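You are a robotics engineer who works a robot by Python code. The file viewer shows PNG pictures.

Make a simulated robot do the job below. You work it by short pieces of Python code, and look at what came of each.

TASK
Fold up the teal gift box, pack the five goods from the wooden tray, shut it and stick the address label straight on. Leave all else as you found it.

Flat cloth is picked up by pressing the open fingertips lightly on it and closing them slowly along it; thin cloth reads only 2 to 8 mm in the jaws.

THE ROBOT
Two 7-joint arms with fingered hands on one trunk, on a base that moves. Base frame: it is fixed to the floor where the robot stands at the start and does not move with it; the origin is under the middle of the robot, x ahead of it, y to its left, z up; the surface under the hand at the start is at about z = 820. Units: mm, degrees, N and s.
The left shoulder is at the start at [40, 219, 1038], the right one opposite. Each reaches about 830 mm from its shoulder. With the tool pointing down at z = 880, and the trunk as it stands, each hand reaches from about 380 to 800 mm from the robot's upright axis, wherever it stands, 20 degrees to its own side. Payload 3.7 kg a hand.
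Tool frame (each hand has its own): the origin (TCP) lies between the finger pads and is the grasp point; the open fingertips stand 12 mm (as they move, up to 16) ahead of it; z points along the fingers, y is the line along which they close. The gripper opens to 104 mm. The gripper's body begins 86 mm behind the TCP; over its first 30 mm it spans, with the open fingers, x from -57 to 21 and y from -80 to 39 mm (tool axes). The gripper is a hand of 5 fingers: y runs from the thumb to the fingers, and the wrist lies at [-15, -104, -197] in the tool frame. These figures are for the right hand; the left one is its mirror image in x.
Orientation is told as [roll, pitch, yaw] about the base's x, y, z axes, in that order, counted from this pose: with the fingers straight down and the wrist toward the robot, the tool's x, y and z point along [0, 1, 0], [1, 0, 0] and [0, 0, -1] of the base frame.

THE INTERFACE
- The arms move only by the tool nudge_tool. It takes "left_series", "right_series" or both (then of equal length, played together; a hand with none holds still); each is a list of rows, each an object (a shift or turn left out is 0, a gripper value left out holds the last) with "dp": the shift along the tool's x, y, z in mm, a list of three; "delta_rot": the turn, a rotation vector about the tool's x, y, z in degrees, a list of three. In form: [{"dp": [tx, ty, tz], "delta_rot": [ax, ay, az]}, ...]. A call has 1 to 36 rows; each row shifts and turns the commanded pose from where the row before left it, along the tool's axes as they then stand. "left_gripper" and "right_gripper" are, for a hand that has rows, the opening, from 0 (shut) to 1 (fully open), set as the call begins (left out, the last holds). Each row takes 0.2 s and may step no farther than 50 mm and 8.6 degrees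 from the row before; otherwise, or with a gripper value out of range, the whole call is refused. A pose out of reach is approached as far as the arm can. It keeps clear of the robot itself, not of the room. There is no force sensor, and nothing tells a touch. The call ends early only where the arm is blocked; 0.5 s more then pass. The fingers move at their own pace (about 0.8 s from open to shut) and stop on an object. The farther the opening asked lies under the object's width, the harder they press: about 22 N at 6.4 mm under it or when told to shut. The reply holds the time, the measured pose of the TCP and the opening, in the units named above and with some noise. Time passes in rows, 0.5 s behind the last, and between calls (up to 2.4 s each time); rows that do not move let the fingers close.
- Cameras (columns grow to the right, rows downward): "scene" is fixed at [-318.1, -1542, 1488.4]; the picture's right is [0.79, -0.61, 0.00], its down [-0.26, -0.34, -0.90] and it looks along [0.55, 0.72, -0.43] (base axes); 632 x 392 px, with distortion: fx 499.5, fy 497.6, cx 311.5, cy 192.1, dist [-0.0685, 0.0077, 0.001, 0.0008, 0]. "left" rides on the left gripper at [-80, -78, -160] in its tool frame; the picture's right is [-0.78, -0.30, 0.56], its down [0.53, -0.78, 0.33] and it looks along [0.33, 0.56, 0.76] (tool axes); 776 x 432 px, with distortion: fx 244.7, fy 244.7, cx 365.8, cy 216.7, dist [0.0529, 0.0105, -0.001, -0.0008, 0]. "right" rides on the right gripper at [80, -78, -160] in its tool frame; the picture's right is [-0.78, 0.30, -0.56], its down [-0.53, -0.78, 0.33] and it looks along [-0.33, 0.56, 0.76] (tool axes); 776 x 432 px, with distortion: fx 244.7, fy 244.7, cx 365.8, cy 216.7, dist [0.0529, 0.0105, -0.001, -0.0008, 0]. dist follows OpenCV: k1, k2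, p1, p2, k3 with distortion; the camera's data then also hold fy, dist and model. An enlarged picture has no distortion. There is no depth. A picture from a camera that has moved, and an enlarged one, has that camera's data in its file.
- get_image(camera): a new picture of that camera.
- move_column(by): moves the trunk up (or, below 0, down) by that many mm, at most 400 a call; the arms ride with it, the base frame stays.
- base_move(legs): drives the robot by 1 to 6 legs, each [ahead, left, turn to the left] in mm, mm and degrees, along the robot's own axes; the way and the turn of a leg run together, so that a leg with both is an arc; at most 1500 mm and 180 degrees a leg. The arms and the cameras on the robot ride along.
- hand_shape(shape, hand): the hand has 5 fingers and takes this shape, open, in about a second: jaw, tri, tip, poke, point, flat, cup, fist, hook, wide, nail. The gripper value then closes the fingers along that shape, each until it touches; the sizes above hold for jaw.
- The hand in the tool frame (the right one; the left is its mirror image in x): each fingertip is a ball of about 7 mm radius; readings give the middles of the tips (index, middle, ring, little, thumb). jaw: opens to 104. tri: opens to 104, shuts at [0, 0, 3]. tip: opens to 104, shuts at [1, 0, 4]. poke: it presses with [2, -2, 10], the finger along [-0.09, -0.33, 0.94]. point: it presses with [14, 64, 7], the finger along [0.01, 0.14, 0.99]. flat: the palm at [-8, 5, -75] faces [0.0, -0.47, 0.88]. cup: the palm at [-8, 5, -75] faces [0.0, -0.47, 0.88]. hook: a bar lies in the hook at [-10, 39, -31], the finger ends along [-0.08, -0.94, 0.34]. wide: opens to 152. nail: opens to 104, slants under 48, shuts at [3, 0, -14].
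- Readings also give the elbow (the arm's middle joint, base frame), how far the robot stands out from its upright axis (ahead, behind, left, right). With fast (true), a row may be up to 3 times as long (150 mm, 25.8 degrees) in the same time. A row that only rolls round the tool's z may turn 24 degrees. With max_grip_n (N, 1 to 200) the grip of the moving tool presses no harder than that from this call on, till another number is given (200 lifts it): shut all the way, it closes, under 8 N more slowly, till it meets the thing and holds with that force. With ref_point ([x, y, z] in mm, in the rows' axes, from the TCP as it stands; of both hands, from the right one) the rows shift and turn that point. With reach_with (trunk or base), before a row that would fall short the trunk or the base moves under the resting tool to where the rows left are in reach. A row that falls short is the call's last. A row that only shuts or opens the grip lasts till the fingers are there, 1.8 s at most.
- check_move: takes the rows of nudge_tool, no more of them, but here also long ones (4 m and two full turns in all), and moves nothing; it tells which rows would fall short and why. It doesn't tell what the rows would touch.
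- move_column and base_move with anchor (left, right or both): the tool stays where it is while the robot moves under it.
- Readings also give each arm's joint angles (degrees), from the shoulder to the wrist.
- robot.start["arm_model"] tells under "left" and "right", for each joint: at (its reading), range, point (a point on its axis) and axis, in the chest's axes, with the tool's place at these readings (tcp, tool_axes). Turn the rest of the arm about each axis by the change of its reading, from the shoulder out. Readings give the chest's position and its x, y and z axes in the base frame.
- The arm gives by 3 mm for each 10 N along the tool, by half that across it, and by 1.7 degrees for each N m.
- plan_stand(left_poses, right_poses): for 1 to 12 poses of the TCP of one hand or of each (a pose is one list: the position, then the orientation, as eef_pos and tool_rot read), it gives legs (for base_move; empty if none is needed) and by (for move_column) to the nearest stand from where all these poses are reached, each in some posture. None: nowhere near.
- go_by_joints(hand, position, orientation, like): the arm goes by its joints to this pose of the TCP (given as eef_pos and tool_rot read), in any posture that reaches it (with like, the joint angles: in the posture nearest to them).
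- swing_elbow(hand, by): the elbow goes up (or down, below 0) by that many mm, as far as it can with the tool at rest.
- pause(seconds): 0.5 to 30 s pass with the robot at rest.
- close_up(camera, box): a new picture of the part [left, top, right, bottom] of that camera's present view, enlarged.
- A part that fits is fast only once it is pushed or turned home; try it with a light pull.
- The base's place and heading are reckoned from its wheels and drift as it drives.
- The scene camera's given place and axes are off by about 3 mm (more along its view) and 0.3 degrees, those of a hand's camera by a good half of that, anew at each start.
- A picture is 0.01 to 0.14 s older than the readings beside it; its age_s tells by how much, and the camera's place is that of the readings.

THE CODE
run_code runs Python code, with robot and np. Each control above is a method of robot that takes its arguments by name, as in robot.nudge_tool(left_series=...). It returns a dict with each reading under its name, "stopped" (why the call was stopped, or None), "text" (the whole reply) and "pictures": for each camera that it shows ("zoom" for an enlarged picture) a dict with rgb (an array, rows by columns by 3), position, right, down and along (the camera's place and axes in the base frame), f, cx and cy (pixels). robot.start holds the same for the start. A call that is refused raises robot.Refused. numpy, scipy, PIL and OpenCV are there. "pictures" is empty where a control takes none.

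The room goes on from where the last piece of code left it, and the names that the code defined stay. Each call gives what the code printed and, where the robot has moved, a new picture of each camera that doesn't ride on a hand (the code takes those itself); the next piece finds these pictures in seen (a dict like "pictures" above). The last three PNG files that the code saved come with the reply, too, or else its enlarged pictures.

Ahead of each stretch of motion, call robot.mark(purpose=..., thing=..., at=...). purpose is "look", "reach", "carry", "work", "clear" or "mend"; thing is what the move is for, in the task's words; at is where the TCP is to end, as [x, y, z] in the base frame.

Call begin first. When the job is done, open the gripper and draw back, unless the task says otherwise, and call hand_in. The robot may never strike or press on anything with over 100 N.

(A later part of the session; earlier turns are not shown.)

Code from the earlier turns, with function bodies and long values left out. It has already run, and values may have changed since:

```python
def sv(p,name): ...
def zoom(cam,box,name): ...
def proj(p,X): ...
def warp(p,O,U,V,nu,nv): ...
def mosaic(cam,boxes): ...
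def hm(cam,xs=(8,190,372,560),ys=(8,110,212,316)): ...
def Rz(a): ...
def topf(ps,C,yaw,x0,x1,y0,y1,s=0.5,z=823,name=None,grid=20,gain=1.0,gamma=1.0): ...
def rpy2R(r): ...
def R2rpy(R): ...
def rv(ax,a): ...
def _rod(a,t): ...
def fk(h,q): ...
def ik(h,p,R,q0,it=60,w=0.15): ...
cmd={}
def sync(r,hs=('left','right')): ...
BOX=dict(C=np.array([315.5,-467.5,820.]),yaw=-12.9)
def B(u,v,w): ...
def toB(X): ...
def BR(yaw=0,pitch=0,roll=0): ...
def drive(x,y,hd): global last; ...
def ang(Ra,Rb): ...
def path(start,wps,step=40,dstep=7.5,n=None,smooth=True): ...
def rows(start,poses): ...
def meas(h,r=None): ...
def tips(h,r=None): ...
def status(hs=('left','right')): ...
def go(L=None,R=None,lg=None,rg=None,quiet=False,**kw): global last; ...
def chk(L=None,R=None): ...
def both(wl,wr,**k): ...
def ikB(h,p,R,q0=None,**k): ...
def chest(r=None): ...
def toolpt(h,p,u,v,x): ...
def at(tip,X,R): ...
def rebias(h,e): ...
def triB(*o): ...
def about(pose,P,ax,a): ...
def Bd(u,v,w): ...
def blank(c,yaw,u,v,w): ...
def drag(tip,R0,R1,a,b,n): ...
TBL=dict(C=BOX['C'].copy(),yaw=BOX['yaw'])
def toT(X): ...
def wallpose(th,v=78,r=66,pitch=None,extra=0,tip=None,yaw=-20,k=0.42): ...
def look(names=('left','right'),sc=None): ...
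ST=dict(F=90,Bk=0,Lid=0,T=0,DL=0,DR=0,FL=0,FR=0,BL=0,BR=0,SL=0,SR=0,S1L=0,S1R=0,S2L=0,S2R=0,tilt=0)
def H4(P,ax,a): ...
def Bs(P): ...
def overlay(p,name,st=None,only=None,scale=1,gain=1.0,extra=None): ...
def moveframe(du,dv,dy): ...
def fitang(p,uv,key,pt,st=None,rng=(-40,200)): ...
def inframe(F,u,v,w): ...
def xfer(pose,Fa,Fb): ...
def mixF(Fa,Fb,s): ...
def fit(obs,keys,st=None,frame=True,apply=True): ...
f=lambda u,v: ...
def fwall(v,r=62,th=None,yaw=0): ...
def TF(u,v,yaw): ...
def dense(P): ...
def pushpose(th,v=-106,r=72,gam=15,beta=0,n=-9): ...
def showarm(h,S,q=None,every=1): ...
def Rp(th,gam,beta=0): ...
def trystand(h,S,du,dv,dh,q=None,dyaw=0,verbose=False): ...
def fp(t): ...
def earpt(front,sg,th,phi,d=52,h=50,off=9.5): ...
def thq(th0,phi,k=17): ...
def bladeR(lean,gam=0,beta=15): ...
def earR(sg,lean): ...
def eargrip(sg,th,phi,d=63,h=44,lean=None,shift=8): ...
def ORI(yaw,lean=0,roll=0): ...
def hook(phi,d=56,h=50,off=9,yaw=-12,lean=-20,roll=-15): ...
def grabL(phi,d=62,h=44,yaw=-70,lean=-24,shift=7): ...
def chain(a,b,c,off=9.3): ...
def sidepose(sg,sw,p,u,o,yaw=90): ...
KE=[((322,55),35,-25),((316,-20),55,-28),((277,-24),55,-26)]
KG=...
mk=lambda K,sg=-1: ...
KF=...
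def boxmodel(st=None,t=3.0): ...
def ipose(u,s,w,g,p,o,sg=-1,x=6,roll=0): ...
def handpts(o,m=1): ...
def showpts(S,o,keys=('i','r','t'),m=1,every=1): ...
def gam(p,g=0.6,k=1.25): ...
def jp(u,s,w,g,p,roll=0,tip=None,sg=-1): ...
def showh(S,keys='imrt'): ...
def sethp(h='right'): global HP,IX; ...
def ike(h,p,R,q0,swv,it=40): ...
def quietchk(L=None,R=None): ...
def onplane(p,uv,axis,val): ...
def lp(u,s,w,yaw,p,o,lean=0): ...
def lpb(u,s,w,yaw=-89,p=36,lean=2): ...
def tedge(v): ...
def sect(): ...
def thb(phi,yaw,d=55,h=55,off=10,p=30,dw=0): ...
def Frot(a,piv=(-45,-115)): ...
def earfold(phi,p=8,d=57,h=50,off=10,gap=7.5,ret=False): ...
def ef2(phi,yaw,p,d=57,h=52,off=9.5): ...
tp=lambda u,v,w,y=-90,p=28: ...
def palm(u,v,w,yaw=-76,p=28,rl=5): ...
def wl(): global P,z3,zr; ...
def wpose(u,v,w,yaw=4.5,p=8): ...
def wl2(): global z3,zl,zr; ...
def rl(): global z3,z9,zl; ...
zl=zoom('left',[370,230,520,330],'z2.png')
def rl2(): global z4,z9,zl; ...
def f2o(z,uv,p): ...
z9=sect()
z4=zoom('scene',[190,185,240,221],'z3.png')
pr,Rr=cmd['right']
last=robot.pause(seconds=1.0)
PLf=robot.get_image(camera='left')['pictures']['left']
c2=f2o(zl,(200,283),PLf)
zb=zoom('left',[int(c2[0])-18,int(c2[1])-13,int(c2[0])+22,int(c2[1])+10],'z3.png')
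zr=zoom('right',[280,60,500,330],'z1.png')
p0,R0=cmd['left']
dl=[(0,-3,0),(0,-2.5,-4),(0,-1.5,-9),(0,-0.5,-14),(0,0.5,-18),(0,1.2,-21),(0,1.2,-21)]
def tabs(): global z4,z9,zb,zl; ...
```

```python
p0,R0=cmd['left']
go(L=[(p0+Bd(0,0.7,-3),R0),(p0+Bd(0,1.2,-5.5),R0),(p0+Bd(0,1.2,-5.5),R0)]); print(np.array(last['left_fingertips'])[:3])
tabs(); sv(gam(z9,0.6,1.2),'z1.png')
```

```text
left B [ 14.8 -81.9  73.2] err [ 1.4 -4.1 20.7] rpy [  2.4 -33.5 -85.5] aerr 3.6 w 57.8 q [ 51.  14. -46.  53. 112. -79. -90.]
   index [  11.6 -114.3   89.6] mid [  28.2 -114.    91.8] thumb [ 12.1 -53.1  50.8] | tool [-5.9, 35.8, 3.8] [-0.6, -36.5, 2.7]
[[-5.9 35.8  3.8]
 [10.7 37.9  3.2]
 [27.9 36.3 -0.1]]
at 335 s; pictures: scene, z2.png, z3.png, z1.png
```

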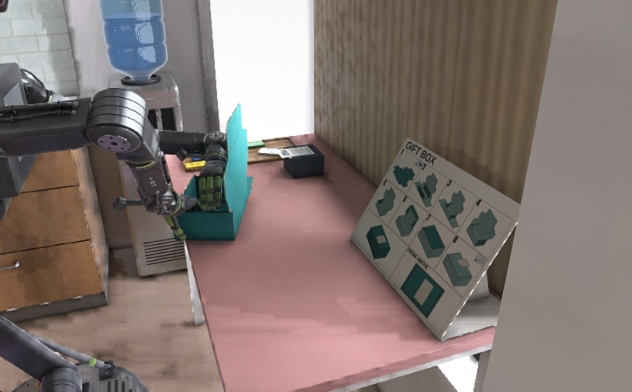

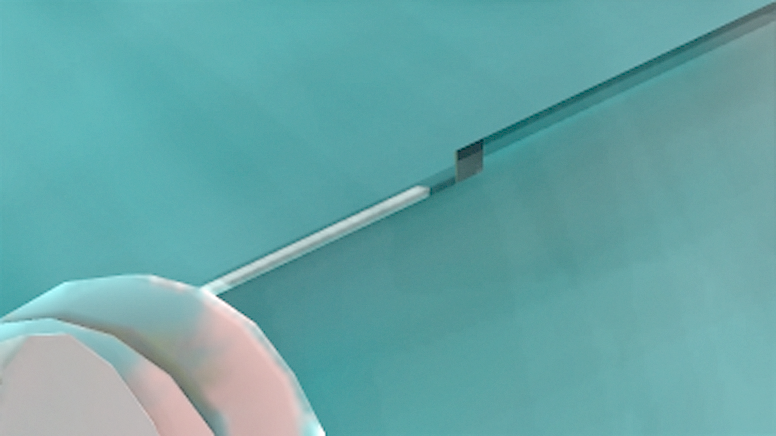

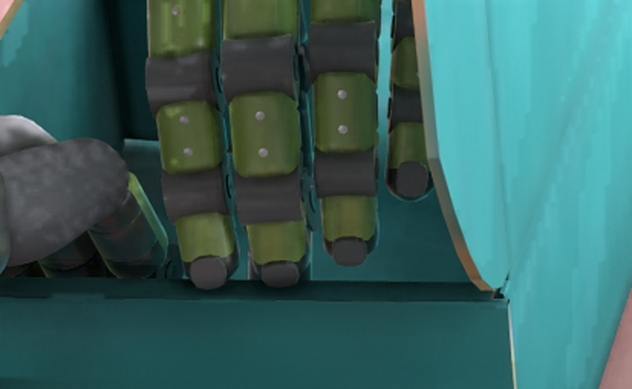

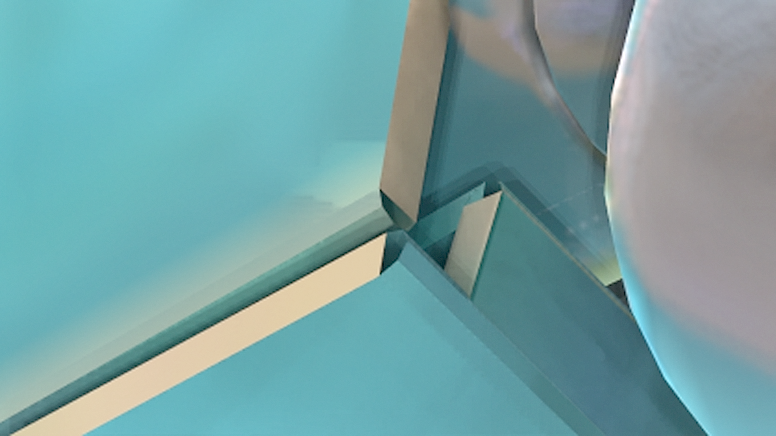

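```python
print(list(last.keys())); print(last['text'])
p0,R0=cmd['left']
robot.mark(purpose='clear',thing='top of the right side wall of the gift box',at=(p0+Bd(-2,6,45)).round().tolist())
go(L=[(p0+Bd(0,-2,14),R0),(p0+Bd(0,-2,28),R0),(p0+Bd(-2,6,45),R0)])
PLf=robot.get_image(camera='left')['pictures']['left']; c2=proj(PLf,B(42,-112,3))
zb=zoom('left',[int(c2[0])-20,int(c2[1])-13,int(c2[0])+20,int(c2[1])+10],'z2.png'); sv(gam(zb,0.5,1.3),'z2.png')
zl=zoom('left',[310,170,620,432],'z1.png'); sv(gam(zl,0.6,1.2),'z1.png')
zr=zoom('right',[280,60,500,330],'z3.png'); sv(gam(zr,0.6,1.2),'z3.png')
```

```text
['stopped', 'text', 't', 'left_eef_pos', 'left_tool_rot', 'left_width', 'left_shape', 'left_fingertips', 'left_joint angles', 'left_elbow', 'right_eef_pos', 'right_tool_rot', 'right_width', 'right_shape', 'right_fingertips', 'right_joint angles', 'right_elbow', "left joints allow a turn about the tool's z of", 'trunk travel left (down, up)', 'robot x, y, heading', 'stands out', 'chest position', 'chest axes', 'pictures']
t: 334.9
left_eef_pos: [169.3, -445.0, 893.2]
left_tool_rot: [2.4, -33.5, -124.1]
left_width: 57.8
left_shape: jaw
left_fingertips: [[-5.9, 35.8, 3.8], [10.7, 37.9, 3.2], [27.9, 36.3, -0.1], [43.4, 37.4, -11.8], [-0.6, -36.5, 2.7]]
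left_joint angles: [51.1, 13.9, -46.3, 53.0, 112.3, -79.3, -89.8]
left_elbow: [59.3, -97.8, 1024.3]
right_eef_pos: [94.9, -439.1, 842.7]
right_tool_rot: [-8.0, -10.1, 53.3]
right_width: 19.9
right_shape: jaw
right_fingertips: [[6.0, 18.0, 4.1], [-12.0, 16.0, 2.8], [-27.1, 15.6, -0.9], [-43.0, 20.9, -11.4], [-0.1, -13.8, 1.5]]
right_joint angles: [100.6, 24.5, -144.4, 108.9, 150.8, 16.0, -64.5]
right_elbow: [-97.0, -700.4, 1247.4]
left joints allow a turn about the tool's z of: [30.0, -250.0]
trunk travel left (down, up): [-445.0, 26.0]
robot x, y, heading: [-307.2, -271.9, -18.0]
stands out: [609.0, 312.0, 360.0, 413.0]
chest position: [-304.1, -273.9, 1208.1]
chest axes: [[0.9496, -0.3134, 0.0005], [0.3134, 0.9496, -0.0004], [-0.0004, 0.0005, 1.0]]
left B [ 12.2 -73.2  98.1] err [ 0.9 -1.5  0.6] rpy [  1.3 -30.4 -84.2] aerr 0.5 w 53.0 q [ 52.  17. -46.  60. 110. -79. -82.]
   index [  10.3 -105.2  111.5] mid [  27.  -101.2  112.1] thumb [  8.7 -43.3  77.3] | tool [-5.2, 34.1, 4.3] [-0.6, -36.5, 2.7]
at 336 s; pictures: scene, z2.png, z1.png, z3.png
```

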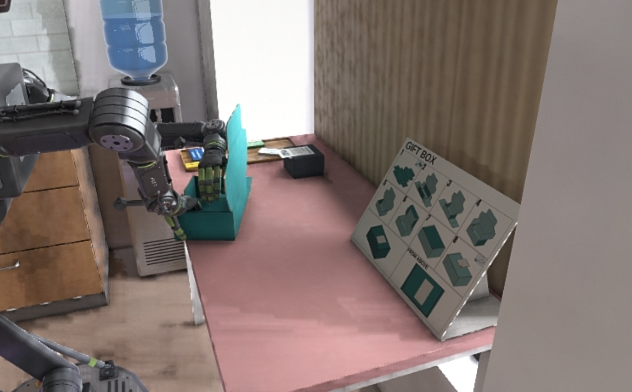

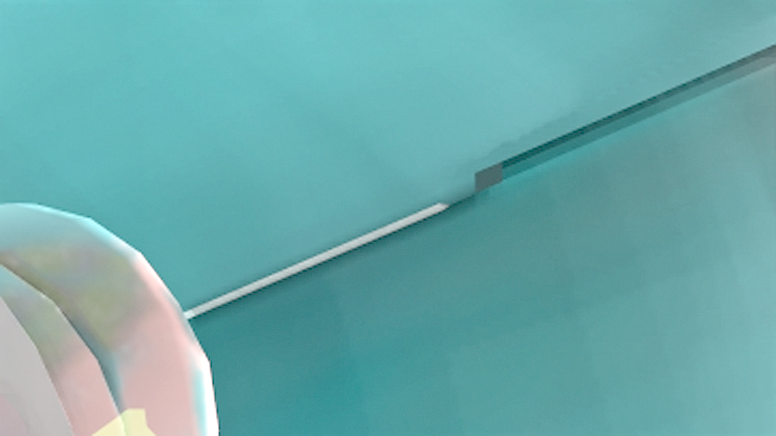

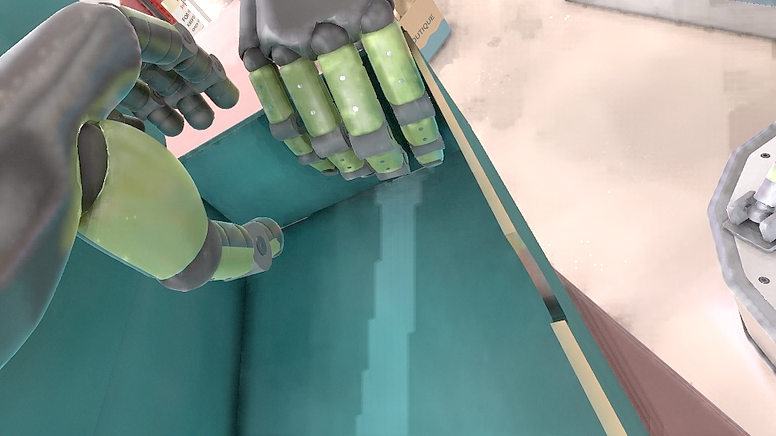

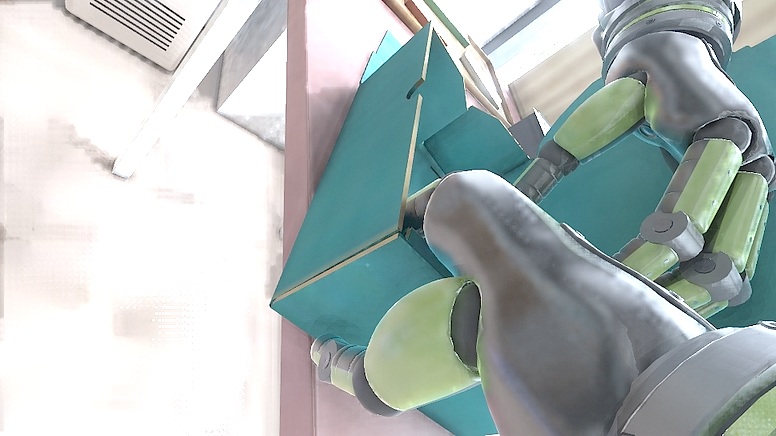

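```python
ST.update(F=87.5,Bk=87.5,S1R=81,S2R=98,SR=90,FR=90,BR=90)
obs=[(zl,(508,236),'F',2),(zl,(553,323),'F',4),(zl,(399,34),'F',1),(zr,(272,301),'SR',0),(zr,(397,229),'SR',1),(zr,(434,24),'F',5),(zr,(424,96),'F',2),(zr,(474,108),'BL',4),(zr,(425,143),'BL',2),(zr,(466,68),'FL',4)]
fit(obs,['F','Bk','BL','FL'],apply=False)
overlay(gam(zr,0.6,1.2),'z3.png',only=['F','FL','BL','Bk','SR','SL','S2L'])
print(KE);print(KF);print(KG)
```

```text
frame [2.4 4.  1. ] {'F': np.float64(91.3), 'Bk': np.float64(111.4), 'BL': np.float64(41.4), 'FL': np.float64(71.2)} res mm [ 1.4  1.   1.9  1.7  2.7  0.6 -1.1  1.5  0.9  2.4  1.2 -0.3  0.9  3.4  0.2  0.3 -0.1  0.4 -3.4  0.9]
[((322, 55), 35, -25), ((316, -20), 55, -28), ((277, -24), 55, -26)]
[(array([274.9,  32. ]), 55, -28), (array([251.6,  79.6]), 55, -25), (array([212.6, 113.9]), 55, -22), (array([172.4, 130. ]), 55, -19), (array([130.6, 134. ]), 55, -17), (array([ 91.7, 127.1]), 53, -15)]
[(array([ 79.4, 113.3]), 40, -15), (array([73.4, 96.4]), 31, -15), (array([73. , 83.3]), 24, -15), (array([77.2, 66.7]), 16, -15), (array([84.2, 54.1]), 10, -15)]
at 336 s; pictures: z3.png
```

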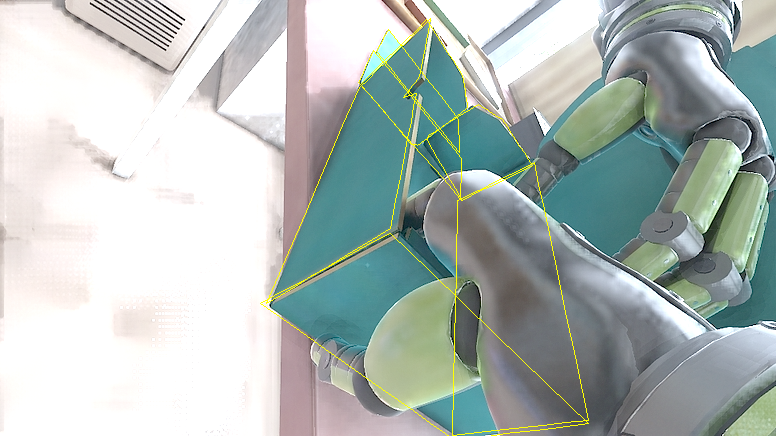

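```python
TH=np.array([0,-59,1.5])
def tq(X,yaw=-85,p=30,lean=-20): return at(TH,B(*X),Rz(BOX['yaw'])@rv([0,1,0],lean)@rpy2R([0,-p,yaw]))
pre=tq((36,170,104),-80,30,-14)
L1=path(cmd['left'],[tq((15,40,112),-84,30,-6),pre],step=45)
arc=[tq(earpt(0,1,87.5,a,d=55,h=54,off=10),y,30,l) for a,y,l in [(70,-80,-14),(90,-84,-15),(110,-86,-17),(130,-88,-20),(145,-88,-23),(153,-88,-25)]]
print(len(L1),quietchk(L=L1+arc)); showpts(L1[-1:]+arc,1.0,keys=('i','l','t','tM','palmL','wr','cam'),m=-1)
```

```text
5 every row is in reach
0 ('i', [34, 67, 162]) ('l', [75, 84, 190]) ('t', [36, 170, 102]) ('tM', [18, 188, 162]) ('palmL', [58, 154, 228]) ('wr', [-9, 309, 247]) ('cam', [-88, 252, 207])
1 ('i', [31, 48, 116]) ('l', [72, 65, 143]) ('t', [34, 151, 56]) ('tM', [15, 169, 115]) ('palmL', [56, 134, 181]) ('wr', [-12, 289, 200]) ('cam', [-91, 233, 161])
2 ('i', [16, 29, 114]) ('l', [58, 43, 143]) ('t', [27, 133, 56]) ('tM', [9, 151, 116]) ('palmL', [45, 112, 181]) ('wr', [-12, 272, 202]) ('cam', [-94, 221, 161])
3 ('i', [11, 10, 113]) ('l', [52, 22, 143]) ('t', [27, 113, 56]) ('tM', [7, 132, 115]) ('palmL', [40, 91, 182]) ('wr', [-12, 252, 202]) ('cam', [-95, 204, 157])
4 ('i', [11, -9, 111]) ('l', [51, 2, 143]) ('t', [33, 95, 56]) ('tM', [12, 113, 114]) ('palmL', [40, 71, 182]) ('wr', [-9, 233, 201]) ('cam', [-90, 189, 152])
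5 ('i', [17, -20, 109]) ('l', [55, -10, 143]) ('t', [42, 83, 56]) ('tM', [18, 102, 112]) ('palmL', [42, 60, 182]) ('wr', [-7, 222, 199]) ('cam', [-86, 178, 145])
6 ('i', [21, -25, 108]) ('l', [58, -15, 143]) ('t', [48, 78, 55]) ('tM', [21, 97, 111]) ('palmL', [43, 55, 181]) ('wr', [-6, 217, 197]) ('cam', [-83, 172, 140])
at 336 s; pictures: scene
```

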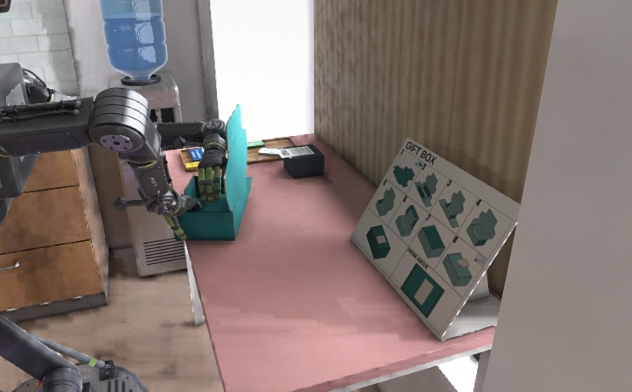

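```python
pre=tq((34,170,104),-88,30,-18)
L1=path(cmd['left'],[tq((14,40,112),-86,30,-8),pre],step=45)
print(quietchk(L=L1)); showpts(L1,1.0,keys=('i','l','t','palmL'),m=-1)
robot.mark(purpose='reach',thing='left back ear of the gift box',at=pre[0].round().tolist())
pr,Rr=cmd['right']
go(L=L1,R=[(pr+Bd(0,-1.5,1),Rr),(pr+Bd(0,-3,2),Rr)],lg=1.0,rg=0.0)
P=look(('left',)); overlay(gam(P['left'],0.7,1.2),'left.png',scale=1.5,only=['F','FL','BL','Bk','SL','slotL1','slotL-1','Lid'])
zl=zoom('left',[300,240,560,432],'z1.png'); sv(gam(zl,0.6,1.2),'z1.png')
```

```text
every row is in reach
0 ('i', [8, -93, 157]) ('l', [55, -80, 177]) ('t', [10, 11, 98]) ('palmL', [50, -11, 218])
1 ('i', [7, -58, 169]) ('l', [53, -46, 192]) ('t', [15, 46, 110]) ('palmL', [47, 24, 233])
2 ('i', [8, -19, 168]) ('l', [52, -8, 194]) ('t', [20, 84, 110]) ('palmL', [45, 62, 234])
3 ('i', [10, 22, 165]) ('l', [53, 33, 193]) ('t', [27, 126, 108]) ('palmL', [45, 102, 233])
4 ('i', [14, 67, 158]) ('l', [55, 77, 188]) ('t', [35, 170, 102]) ('palmL', [45, 147, 228])
left B [ 28.1 120.7 134. ] err [2.  1.  0.2] rpy [ 20.9 -29.4 -98.2] aerr 0.5 w 103.4 q [  73.   16.  -42.    9.  110. -105. -127.]
   index [ 15.8  69.1 157.9] mid [ 32.8  68.  162.4] thumb [ 36.1 172.5 102.9] | tool [-6.3, 57.8, 3.1] [-0.1, -60.9, 1.5]
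right B [ -47.7 -126.2   25.9] err [1.3 0.3 0. ] rpy [-7.9 -9.8 92. ] aerr 0.2 w 0.7 q [ 101.   25. -145.  110.  151.   16.  -65.]
   index [ -55.1 -118.    20.5] mid [ -37.9 -119.    24.8] thumb [ -47.6 -136.    21.2] | tool [8.0, 7.4, 5.7] [0.6, -10.5, 2.9]
at 338 s; pictures: scene, left.png, z1.png
```

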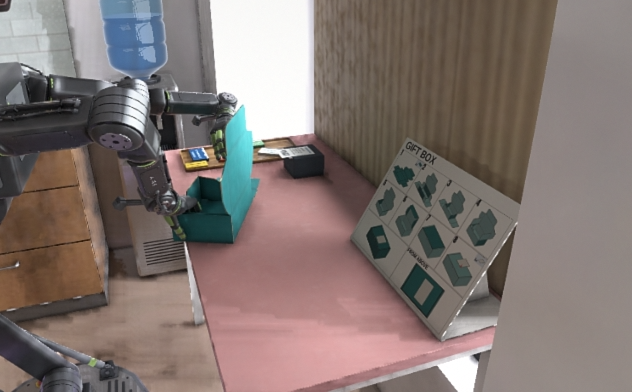

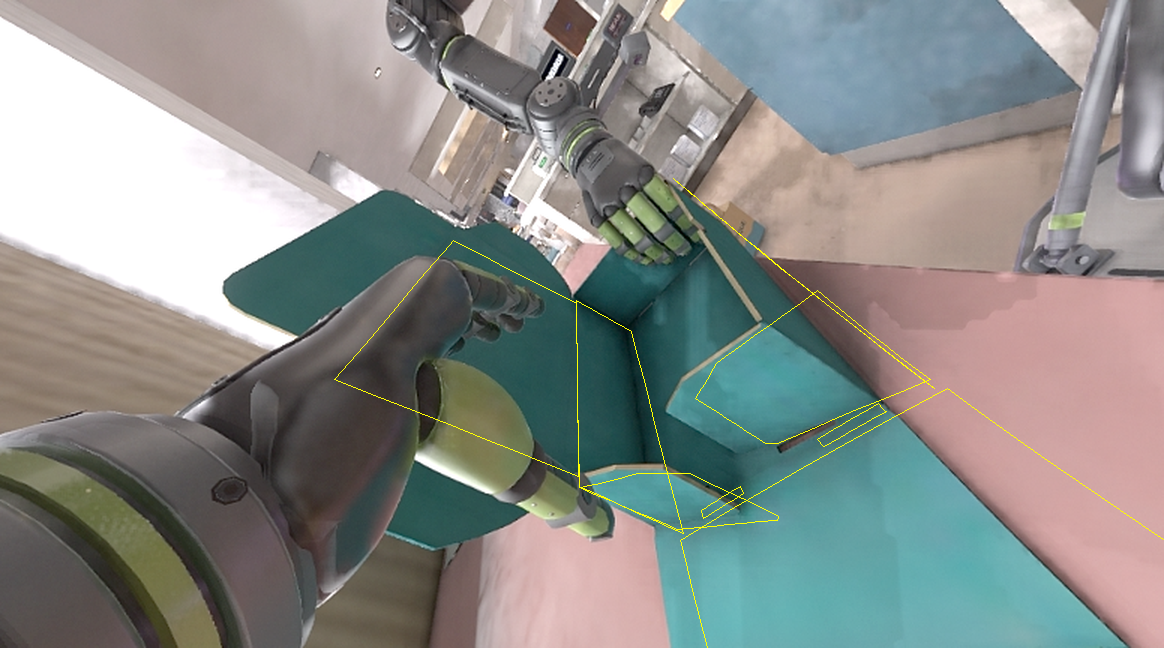

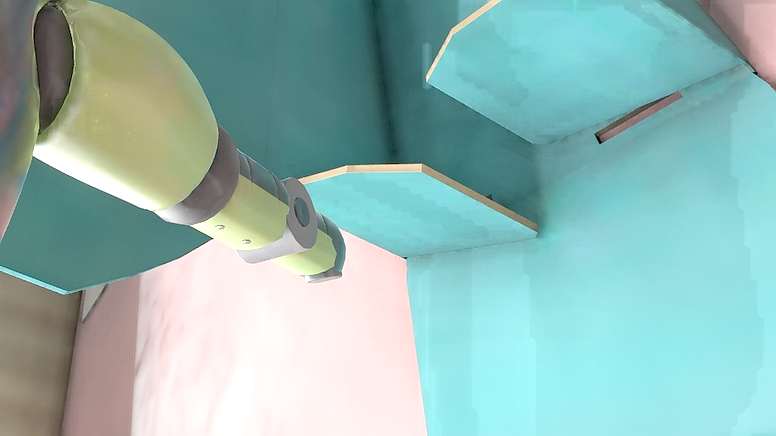

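```python
PL=P['left']
obs=[(zl,(640,117),'slotL-1',None),(zl,(407,257),'SL',3),(zl,(755,72),'SL',0),(zl,(423,171),'BL',3),(zl,(347,171),'BL',4),(zl,(426,80),'FL',3),(PL,(759/1.5,320/1.5),'F',5),(PL,(574/1.5,297/1.5),'Bk',1)]
fit(obs,['F','Bk','BL','FL'])
overlay(gam(PL,0.7,1.2),'left.png',scale=1.5,only=['F','FL','BL','Bk','SL','slotL1','slotL-1','Lid','S1R','DR','T'])
status(); print('table',toT(B(0,0,0)),BOX['yaw']-TBL['yaw'])
```

```text
frame [ 12.6 -10.7  -3.4] {'F': np.float64(88.3), 'Bk': np.float64(89.3), 'BL': np.float64(72.0), 'FL': np.float64(95.9)} res mm [-1.2 -1.1 -0.2  2.6 -0.2 -1.3 -1.3  0.2  0.5 -0.3  0.9 -0.1  0.5  0.6  1.  -0.7]
left B [  7.6 132.1 134. ] err [1.9 1.1 0.2] rpy [ 20.9 -29.4 -94.8] aerr 0.5 w 103.4 q [  73.   16.  -42.    9.  110. -105. -127.]
   index [ -1.6  79.8 157.9] mid [ 15.4  79.8 162.4] thumb [ 12.4 184.2 102.9] | tool [-6.3, 57.8, 3.1] [-0.1, -60.9, 1.5]
right B [ -53.3 -118.9   25.9] err [1.3 0.4 0. ] rpy [-7.9 -9.8 95.4] aerr 0.2 w 0.7 q [ 101.   25. -145.  110.  151.   16.  -65.]
   index [ -61.2 -111.2   20.5] mid [ -44.  -111.1   24.8] thumb [ -52.5 -128.8   21.2] | tool [8.0, 7.4, 5.7] [0.6, -10.5, 2.9]
table [41.7 43.7  0. ] -24.90191096079799
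at 338 s; pictures: left.png
```

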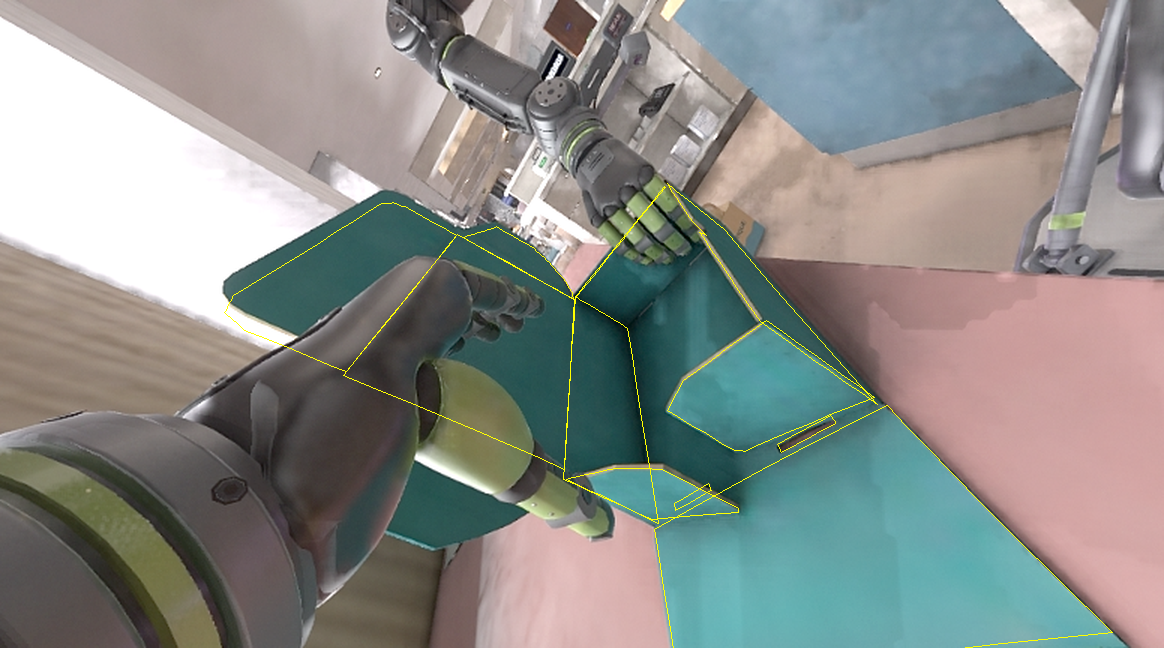

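```python
F0=dict(C=BOX['C'].copy(),yaw=BOX['yaw']); F1=TF(20,62,24)
n=9
Rs=[xfer(cmd['right'],F0,mixF(F0,F1,(i+1)/n)) for i in range(n)]
preL=tq((30,168,104),-88,30,-18)
Ls=[xfer(p_,F0,mixF(F0,F1,(i+1)/n)) for i,p_ in enumerate(path(cmd['left'],[preL],n=n))]
print(quietchk(L=Ls,R=Rs)); q=showarm('right',Rs,every=3); q=showarm('left',Ls,every=4)
print([toT(r[0]).round() for r in Rs[::2]])
for s_ in (0,.25,.5,.75,1):
    Fm=mixF(F0,F1,s_); print(s_,[toT(inframe(Fm,u,v,0)).round()[:2].tolist() for u,v in ((76,296),(-76,296),(-80,-126),(80,-126))])
```

```text
every row is in reach
0 [ -46. -123.   26.] [  98.   30. -140.  107.  142.    7.  -64.] 0.0 elbow [-168. -368.  415.] wrist [ -97. -179.  202.]
3 [ -19. -128.   26.] [ 64.  41. -88.  93. 107. -39. -64.] 0.0 elbow [-222. -414.  281.] wrist [ -36. -202.  202.]
6 [   9. -122.   26.] [ 57.  31. -69.  74. 108. -66. -86.] 0.0 elbow [-210. -368.  241.] wrist [  31. -205.  202.]
8 [  27. -112.   26.] [ 59.  22. -65.  58. 108. -80. -99.] 0.0 elbow [-186. -323.  242.] wrist [  75. -195.  202.]
0 [ -8. 130. 134.] [  62.   29.  -45.   41.  120.  -93. -111.] 0.0 elbow [-177.  358.  265.] wrist [116. 355. 249.]
4 [-58. 121. 134.] [ 33.  41. -22.  84. 109. -71. -86.] 0.0 elbow [-284.  421.  193.] wrist [ -1. 365. 249.]
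8 [-101.  101.  134.] [ 11.  47. -12. 112.  90. -48. -60.] 0.0 elbow [-373.  451.  178.] wrist [-111.  340.  249.]
[array([-52., -49.,  26.]), array([-37., -60.,  26.]), array([-20., -68.,  26.]), array([ -1., -71.,  26.]), array([ 19., -69.,  26.])]
0 [[235.0, 280.0], [97.0, 344.0], [-84.0, -37.0], [61.0, -104.0]]
0.25 [[175.0, 320.0], [27.0, 354.0], [-69.0, -57.0], [87.0, -92.0]]
0.5 [[109.0, 348.0], [-43.0, 349.0], [-50.0, -72.0], [110.0, -74.0]]
0.75 [[39.0, 363.0], [-109.0, 332.0], [-27.0, -82.0], [129.0, -50.0]]
1 [[-31.0, 363.0], [-170.0, 301.0], [-2.0, -86.0], [144.0, -21.0]]
at 338 s; pictures: scene
```

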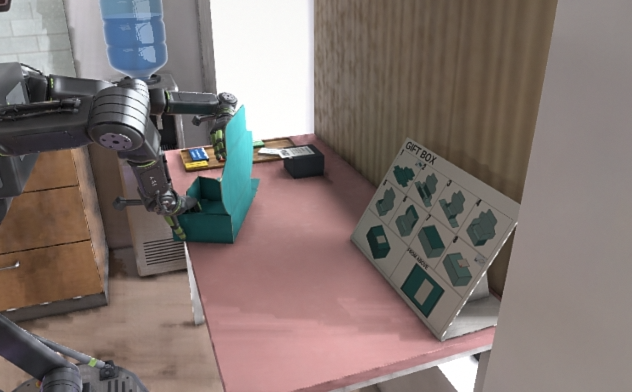

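```python
n=11; ss=[(1-np.cos(np.pi*(i+1)/n))/2*0.6+0.4*(i+1)/n for i in range(n)]
Rs=[xfer(cmd['right'],F0,mixF(F0,F1,s_)) for s_ in ss]
Ls=[xfer(p_,F0,mixF(F0,F1,s_)) for s_,p_ in zip(ss,path(cmd['left'],[preL],n=n))]
robot.mark(purpose='carry',thing='gift box (turn it so that its left panel overhangs)',at=Rs[-1][0].round().tolist())
go(L=Ls,R=Rs,quiet=True); BOX.update(F1); status()
P=look(('left',)); PL=P['left']; overlay(gam(PL,0.7,1.2),'left.png',scale=1.5,only=['F','FL','BL','Bk','SL','slotL1','slotL-1','Lid','S1R'])
zl=zoom('left',[300,240,560,432],'z1.png'); sv(gam(zl,0.6,1.2),'z1.png')
```

```text
left B [ 22.1 115.3 134.8] err [-0.  -2.4  1. ] rpy [ 20.4 -29.1 -98. ] aerr 0.3 w 103.4 q [ 18.  60. -28. 112. 100. -33. -62.]
   index [ 10.   63.5 158.5] mid [ 27.   62.4 162.9] thumb [ 29.8 167.2 103.9] | tool [-6.3, 57.8, 3.1] [-0.1, -60.9, 1.5]
right B [ -52.6 -119.4   24.8] err [ 1.9 -0.1 -1.1] rpy [-8.1 -9.8 95.5] aerr 0.2 w 0.5 q [  75.   24. -101.   57.  139.  -66. -108.]
   index [ -55.8 -111.5   20.9] mid [ -41.9 -111.4   23.8] thumb [ -50.9 -129.9   20.4] | tool [3.1, 7.4, 4.8] [-0.4, -11.2, 2.6]
at 342 s; pictures: scene, left.png, z1.png
```

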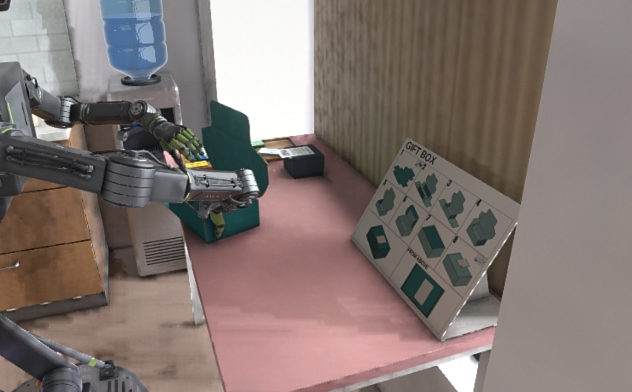

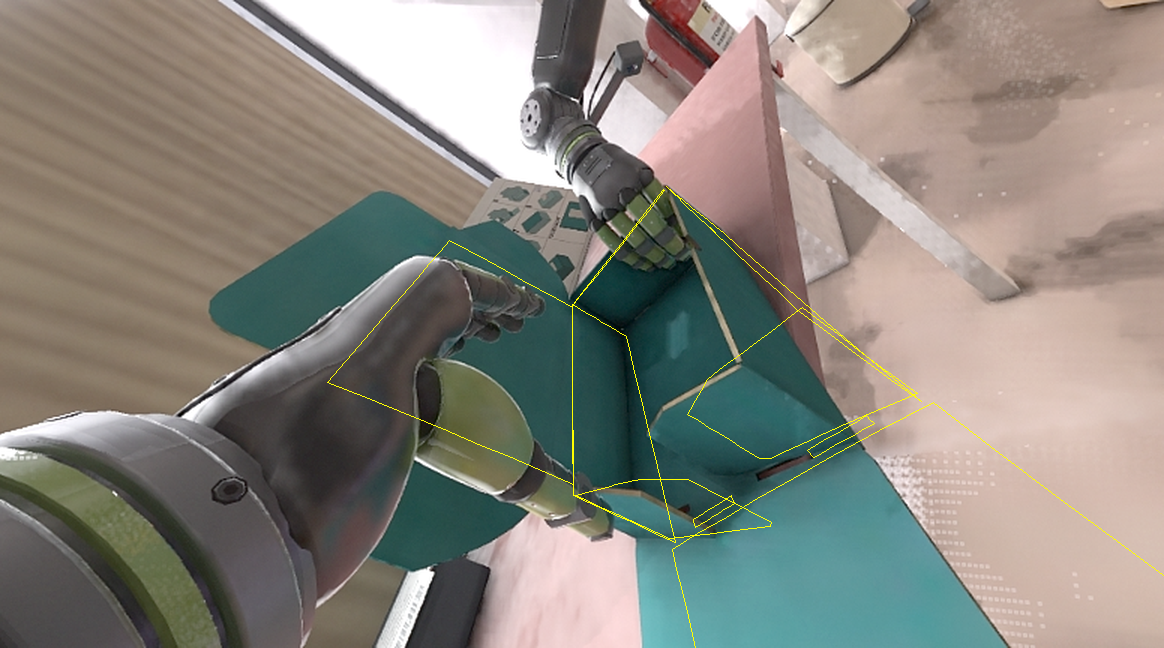

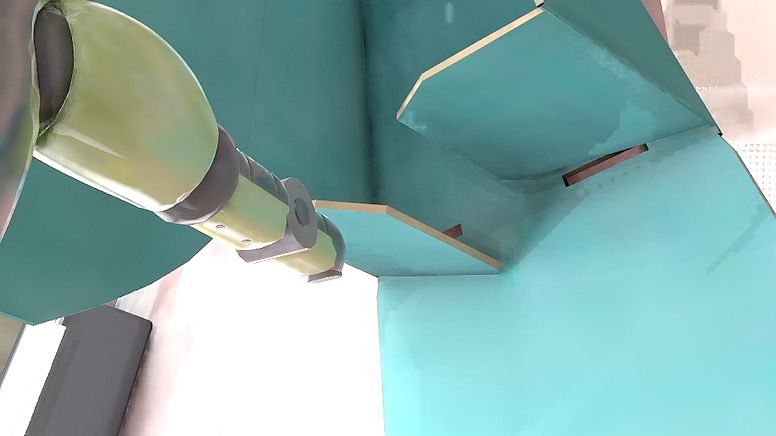

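```python
moveframe(12,0,-6)
obs=[(zl,(605,165),'slotL-1',None),(zl,(378,277),'SL',3),(zl,(721,135),'SL',0),(zl,(386,211),'BL',3),(zl,(314,205),'BL',4),(zl,(397,120),'FL',3),(zl,(419,78),'FL',4),(PL,(737/1.5,360/1.5),'F',5),(PL,(570/1.5,302/1.5),'Bk',1),(PL,(667/1.5,188/1.5),'F',1)]
fit(obs,['F','Bk','BL','FL'])
overlay(gam(PL,0.7,1.2),'left.png',scale=1.5,only=['F','FL','BL','Bk','SL','slotL1','slotL-1','Lid','S1R','DR','T'])
status(); print('table',toT(B(0,0,0)),BOX['yaw']-TBL['yaw'],[round(tedge(v)) for v in (-122,0,122,200,270,293)])
```

```text
frame [ 5.9 -5.6 -0.8] {'F': np.float64(86.9), 'Bk': np.float64(88.9), 'BL': np.float64(73.4), 'FL': np.float64(95.2)} res mm [-0.7 -0.9  0.1  3.6 -0.7 -1.7 -1.8 -0.1  0.2 -0.1 -0.2 -0.2  1.   0.3  1.1  0.6  0.9 -2.2 -1.   0.1]
left B [ -9.6 121.2 134.8] err [ 0.2 -2.4  1. ] rpy [ 20.4 -29.1 -91.2] aerr 0.3 w 103.4 q [ 18.  60. -28. 112. 100. -33. -62.]
   index [-15.5  68.3 158.5] mid [  1.5  69.3 162.9] thumb [ -8.1 173.7 103.9] | tool [-6.3, 57.8, 3.1] [-0.1, -60.9, 1.5]
right B [ -56.  -120.8   24.8] err [ 1.9  0.1 -1.1] rpy [ -8.1  -9.8 102.3] aerr 0.2 w 0.5 q [  75.   24. -101.   57.  139.  -66. -108.]
   index [ -60.  -113.3   20.9] mid [ -46.3 -111.5   23.8] thumb [ -52.9 -131.    20.4] | tool [3.1, 7.4, 4.8] [-0.4, -11.2, 2.6]
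table [38.3 63.4  0. ] 17.18270763906805 [-131, -93, -56, -32, -10, -3]
at 342 s; pictures: left.png
```

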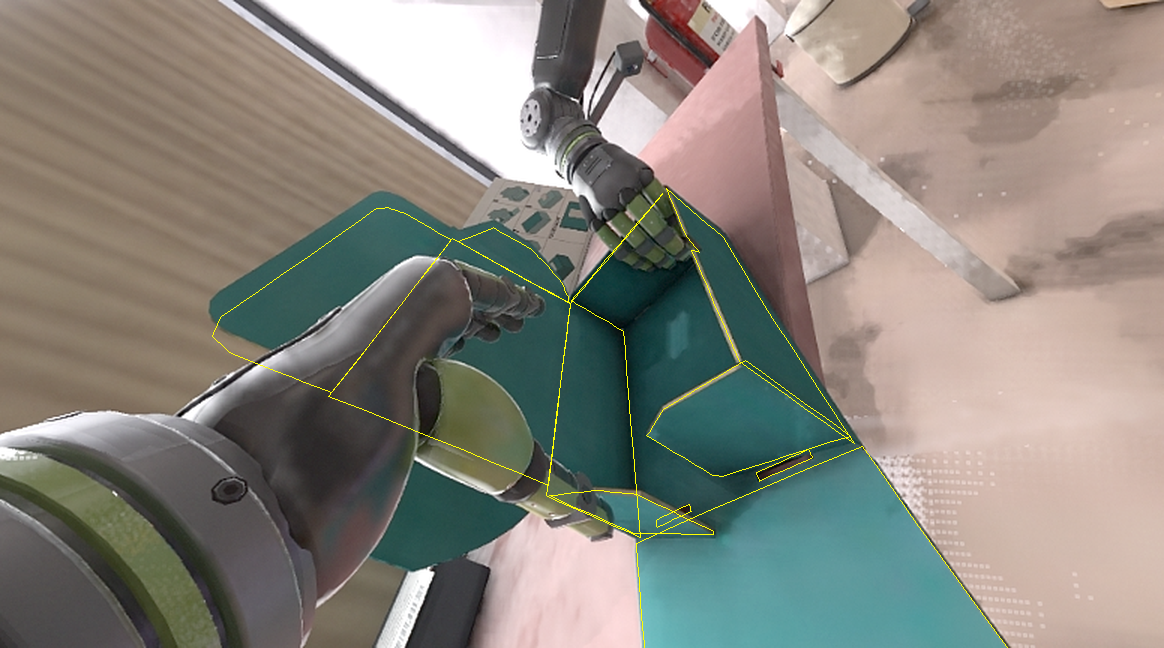

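```python
pr,Rr=cmd['right']
Rs=path(cmd['right'],[(pr+Bd(0,0,35),Rr),(B(-50,-122,95),BR(97,-8,-4)),(B(-45,-130,125),BR(86,0,0))],step=35)
print(len(Rs),quietchk(R=Rs))
# scoop poses for the left hand, tested from a stand 120 mm further left
F2=TF(20,66,23); Fk=dict(BOX); BOX.update(F2)
o=0.59
S=[sidepose(1,k[0],k[1],k[2],o) for k in KE+KF+KG]
Rfl=[(B(-12,-40,5),BR(84,0,0))]
BOX.update(Fk)
for dv in (0,120):
    trystand('left',path(cmd['left'],S),0,dv,0); trystand('right',path(Rs[-1],Rfl),0,dv,0)
```

```text
4 every row is in reach
(0, 0, 0) left maxerr 0 at 28 min [ -17.   21.  -20.   41.   76. -100. -122.] max [ 18.  63.  27. 112. 133. -38. -41.]
(0, 0, 0) right maxerr 0 at 1 min [ 65.   8. -91.  51. 102. -68. -76.] max [ 79.  23. -78.  67. 118. -66. -71.]
(0, 120, 0) left maxerr 0 at 11 min [ -21.   13.  -40.   70.   59.  -87. -111.] max [ 24.  68.  17. 121. 119. -25. -27.]
(0, 120, 0) right maxerr 0 at 3 min [ 63.  24. -88.  59. 105. -74. -83.] max [ 78.  37. -76.  67. 120. -72. -81.]
at 342 s; pictures: scene
```

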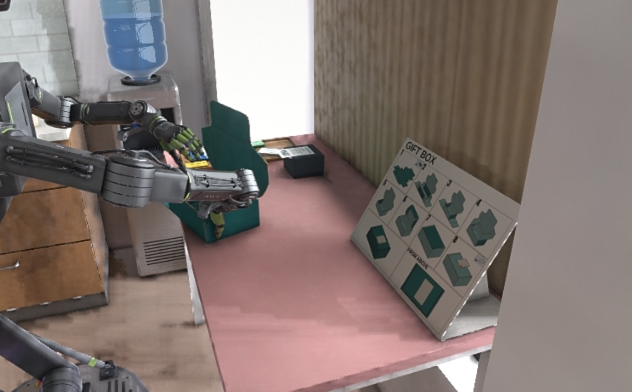

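```python
Rs=path(cmd['right'],[(pr+Bd(0,0,35),Rr),(B(-46,-116,100),BR(96,-7,-4)),(B(-16,-46,118),BR(88,0,0))],step=38)
p0,R0=cmd['left']
preL=tq((30,180,104),-88,42,-18)
Ls=path(cmd['left'],[preL],n=len(Rs))
print(len(Rs),quietchk(L=Ls,R=Rs))
robot.mark(purpose='reach',thing='floor of the gift box (hold it down)',at=B(-14,-40,5).round().tolist())
go(L=Ls,R=Rs,rg=0.3,lg=0.45,quiet=True)
last=robot.hand_shape(shape='wide',hand='right'); status()
P=look(('left','right')); PL=P['left']; overlay(gam(PL,0.7,1.2),'left.png',scale=1.5,only=['F','FL','BL','Bk','SL','slotL1','slotL-1','Lid','S1R'])
overlay(gam(P['right'],0.7,1.2),'right.png',scale=1.5)
```

```text
5 every row is in reach
left B [ 17.8 136.  143.4] err [-1.1 -1.2  0.3] rpy [  23.4  -40.6 -103.5] aerr 0.6 w 47.5 q [ 18.  50. -18.  94. 126. -54. -92.]
   index [  7.5 111.7 158. ] mid [ 23.7 111.3 164.6] thumb [ 23.9 156.9 121.5] | tool [-6.3, 29.3, 3.7] [0.0, -30.7, 2.7]
right B [-15.7 -47.9 120.4] err [ 0.3 -1.9  2.4] rpy [-0.1  0.  87.9] aerr 0.1 w 149.0 q [  91.   13. -107.   61.  136.  -60.  -74.]
   index [-19.5  31.6 132.6] mid [ -2.   33.4 133.4] thumb [ -17.6 -129.9  133.8] | tool [6.6, 79.3, -12.2] [-1.2, -82.0, -13.4]
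at 345 s; pictures: scene, left.png, right.png
```

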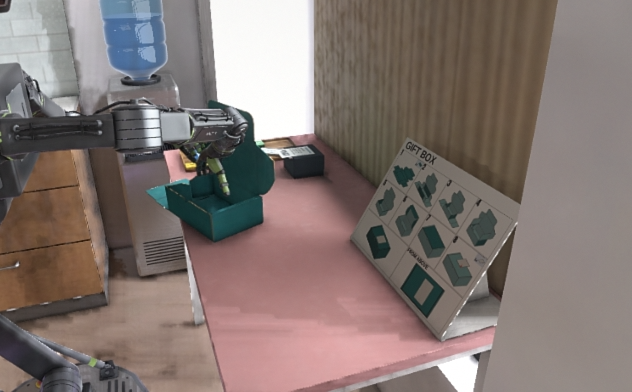

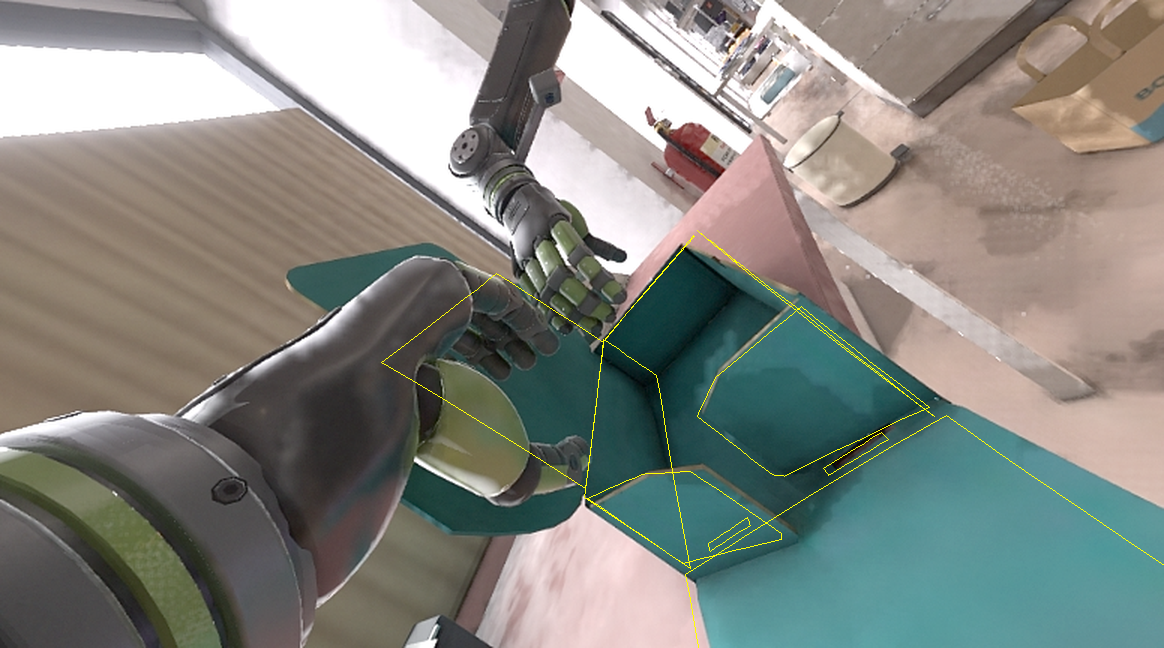

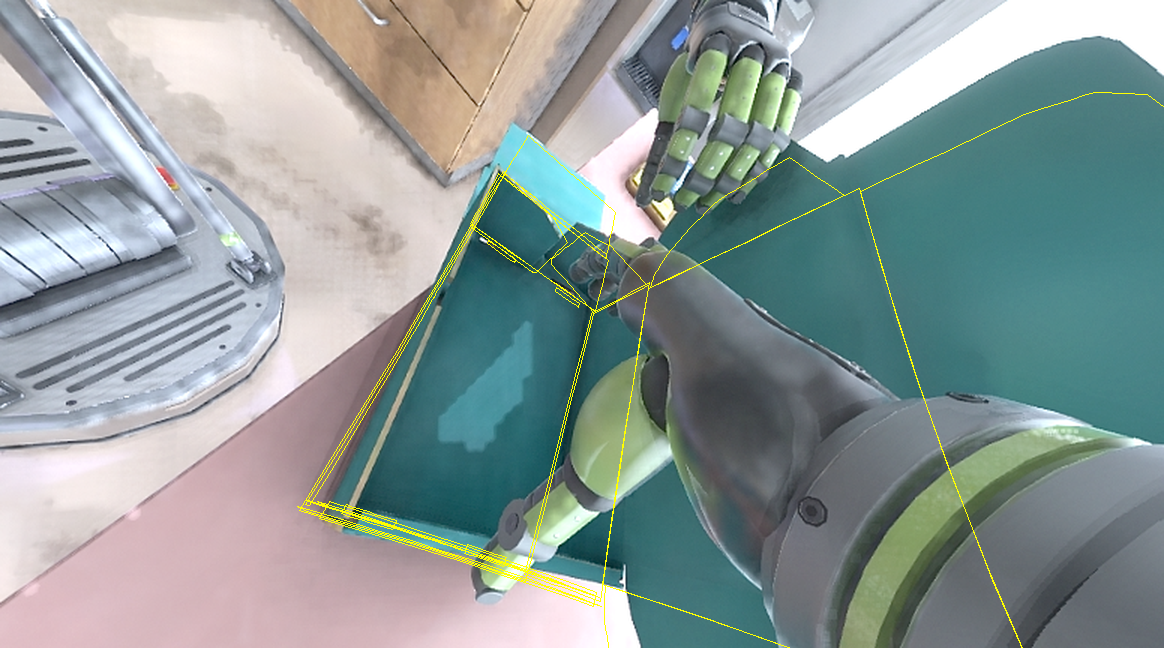

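```python
PR=P['right']; g=lambda u,v:(u/1.5,v/1.5)
obs=[(PL,g(683,246),'F',1),(PL,g(950,404),'SL',0),(PL,g(695,580),'SL',3),(PL,g(645,475),'BL',4),(PL,g(703,469),'BL',3),(PL,g(587,498),'BL',5),(PR,g(357,505),'F',1),(PR,g(499,169),'F',5),(PR,g(514,123),'S2L',1),(PR,g(440,306),'F',2),(PR,g(838,160),'Lid',2),(PL,g(715,378),'FL',4)]
fit(obs,['F','Bk','BL','FL','Lid'])
overlay(gam(PL,0.7,1.2),'left.png',scale=1.5); overlay(gam(PR,0.7,1.2),'right.png',scale=1.5)
status(); print('table',toT(B(0,0,0)),BOX['yaw']-TBL['yaw'],[round(tedge(v)) for v in (-122,0,122,200,270,293)])
```

```text
frame [3.2 3.9 4.4] {'F': np.float64(89.9), 'Bk': np.float64(88.4), 'BL': np.float64(73.0), 'FL': np.float64(98.7), 'Lid': np.float64(4.0)} res mm [ 2.6 -2.5  2.8 -0.4  0.7  3.9  2.4  0.2 -0.8  0.1  2.5  5.2 -3.5  7.6  4.1  0.4  0.5  2.8  2.5  2.2  1.  -1.1  3.  -0.8]
left B [ 24.6 130.6 143.4] err [-1.1 -1.1  0.3] rpy [  23.4  -40.6 -107.8] aerr 0.6 w 47.5 q [ 18.  50. -18.  94. 126. -54. -92.]
   index [ 12.5 107.1 158. ] mid [ 28.6 105.5 164.6] thumb [ 32.3 151.  121.5] | tool [-6.3, 29.3, 3.7] [0.0, -30.7, 2.7]
right B [-22.9 -50.2 120.4] err [ 0.1 -1.9  2.4] rpy [-0.1 -0.  83.6] aerr 0.1 w 149.0 q [  91.   13. -107.   61.  136.  -60.  -74.]
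   index [-20.5  29.3 132.6] mid [ -3.   29.8 133.4] thumb [ -30.9 -131.8  133.8] | tool [6.6, 79.3, -12.2] [-1.2, -82.0, -13.4]
table [40.2 68.1  0. ] 21.549717591096343 [-146, -98, -50, -19, 9, 18]
at 345 s; pictures: left.png, right.png
```

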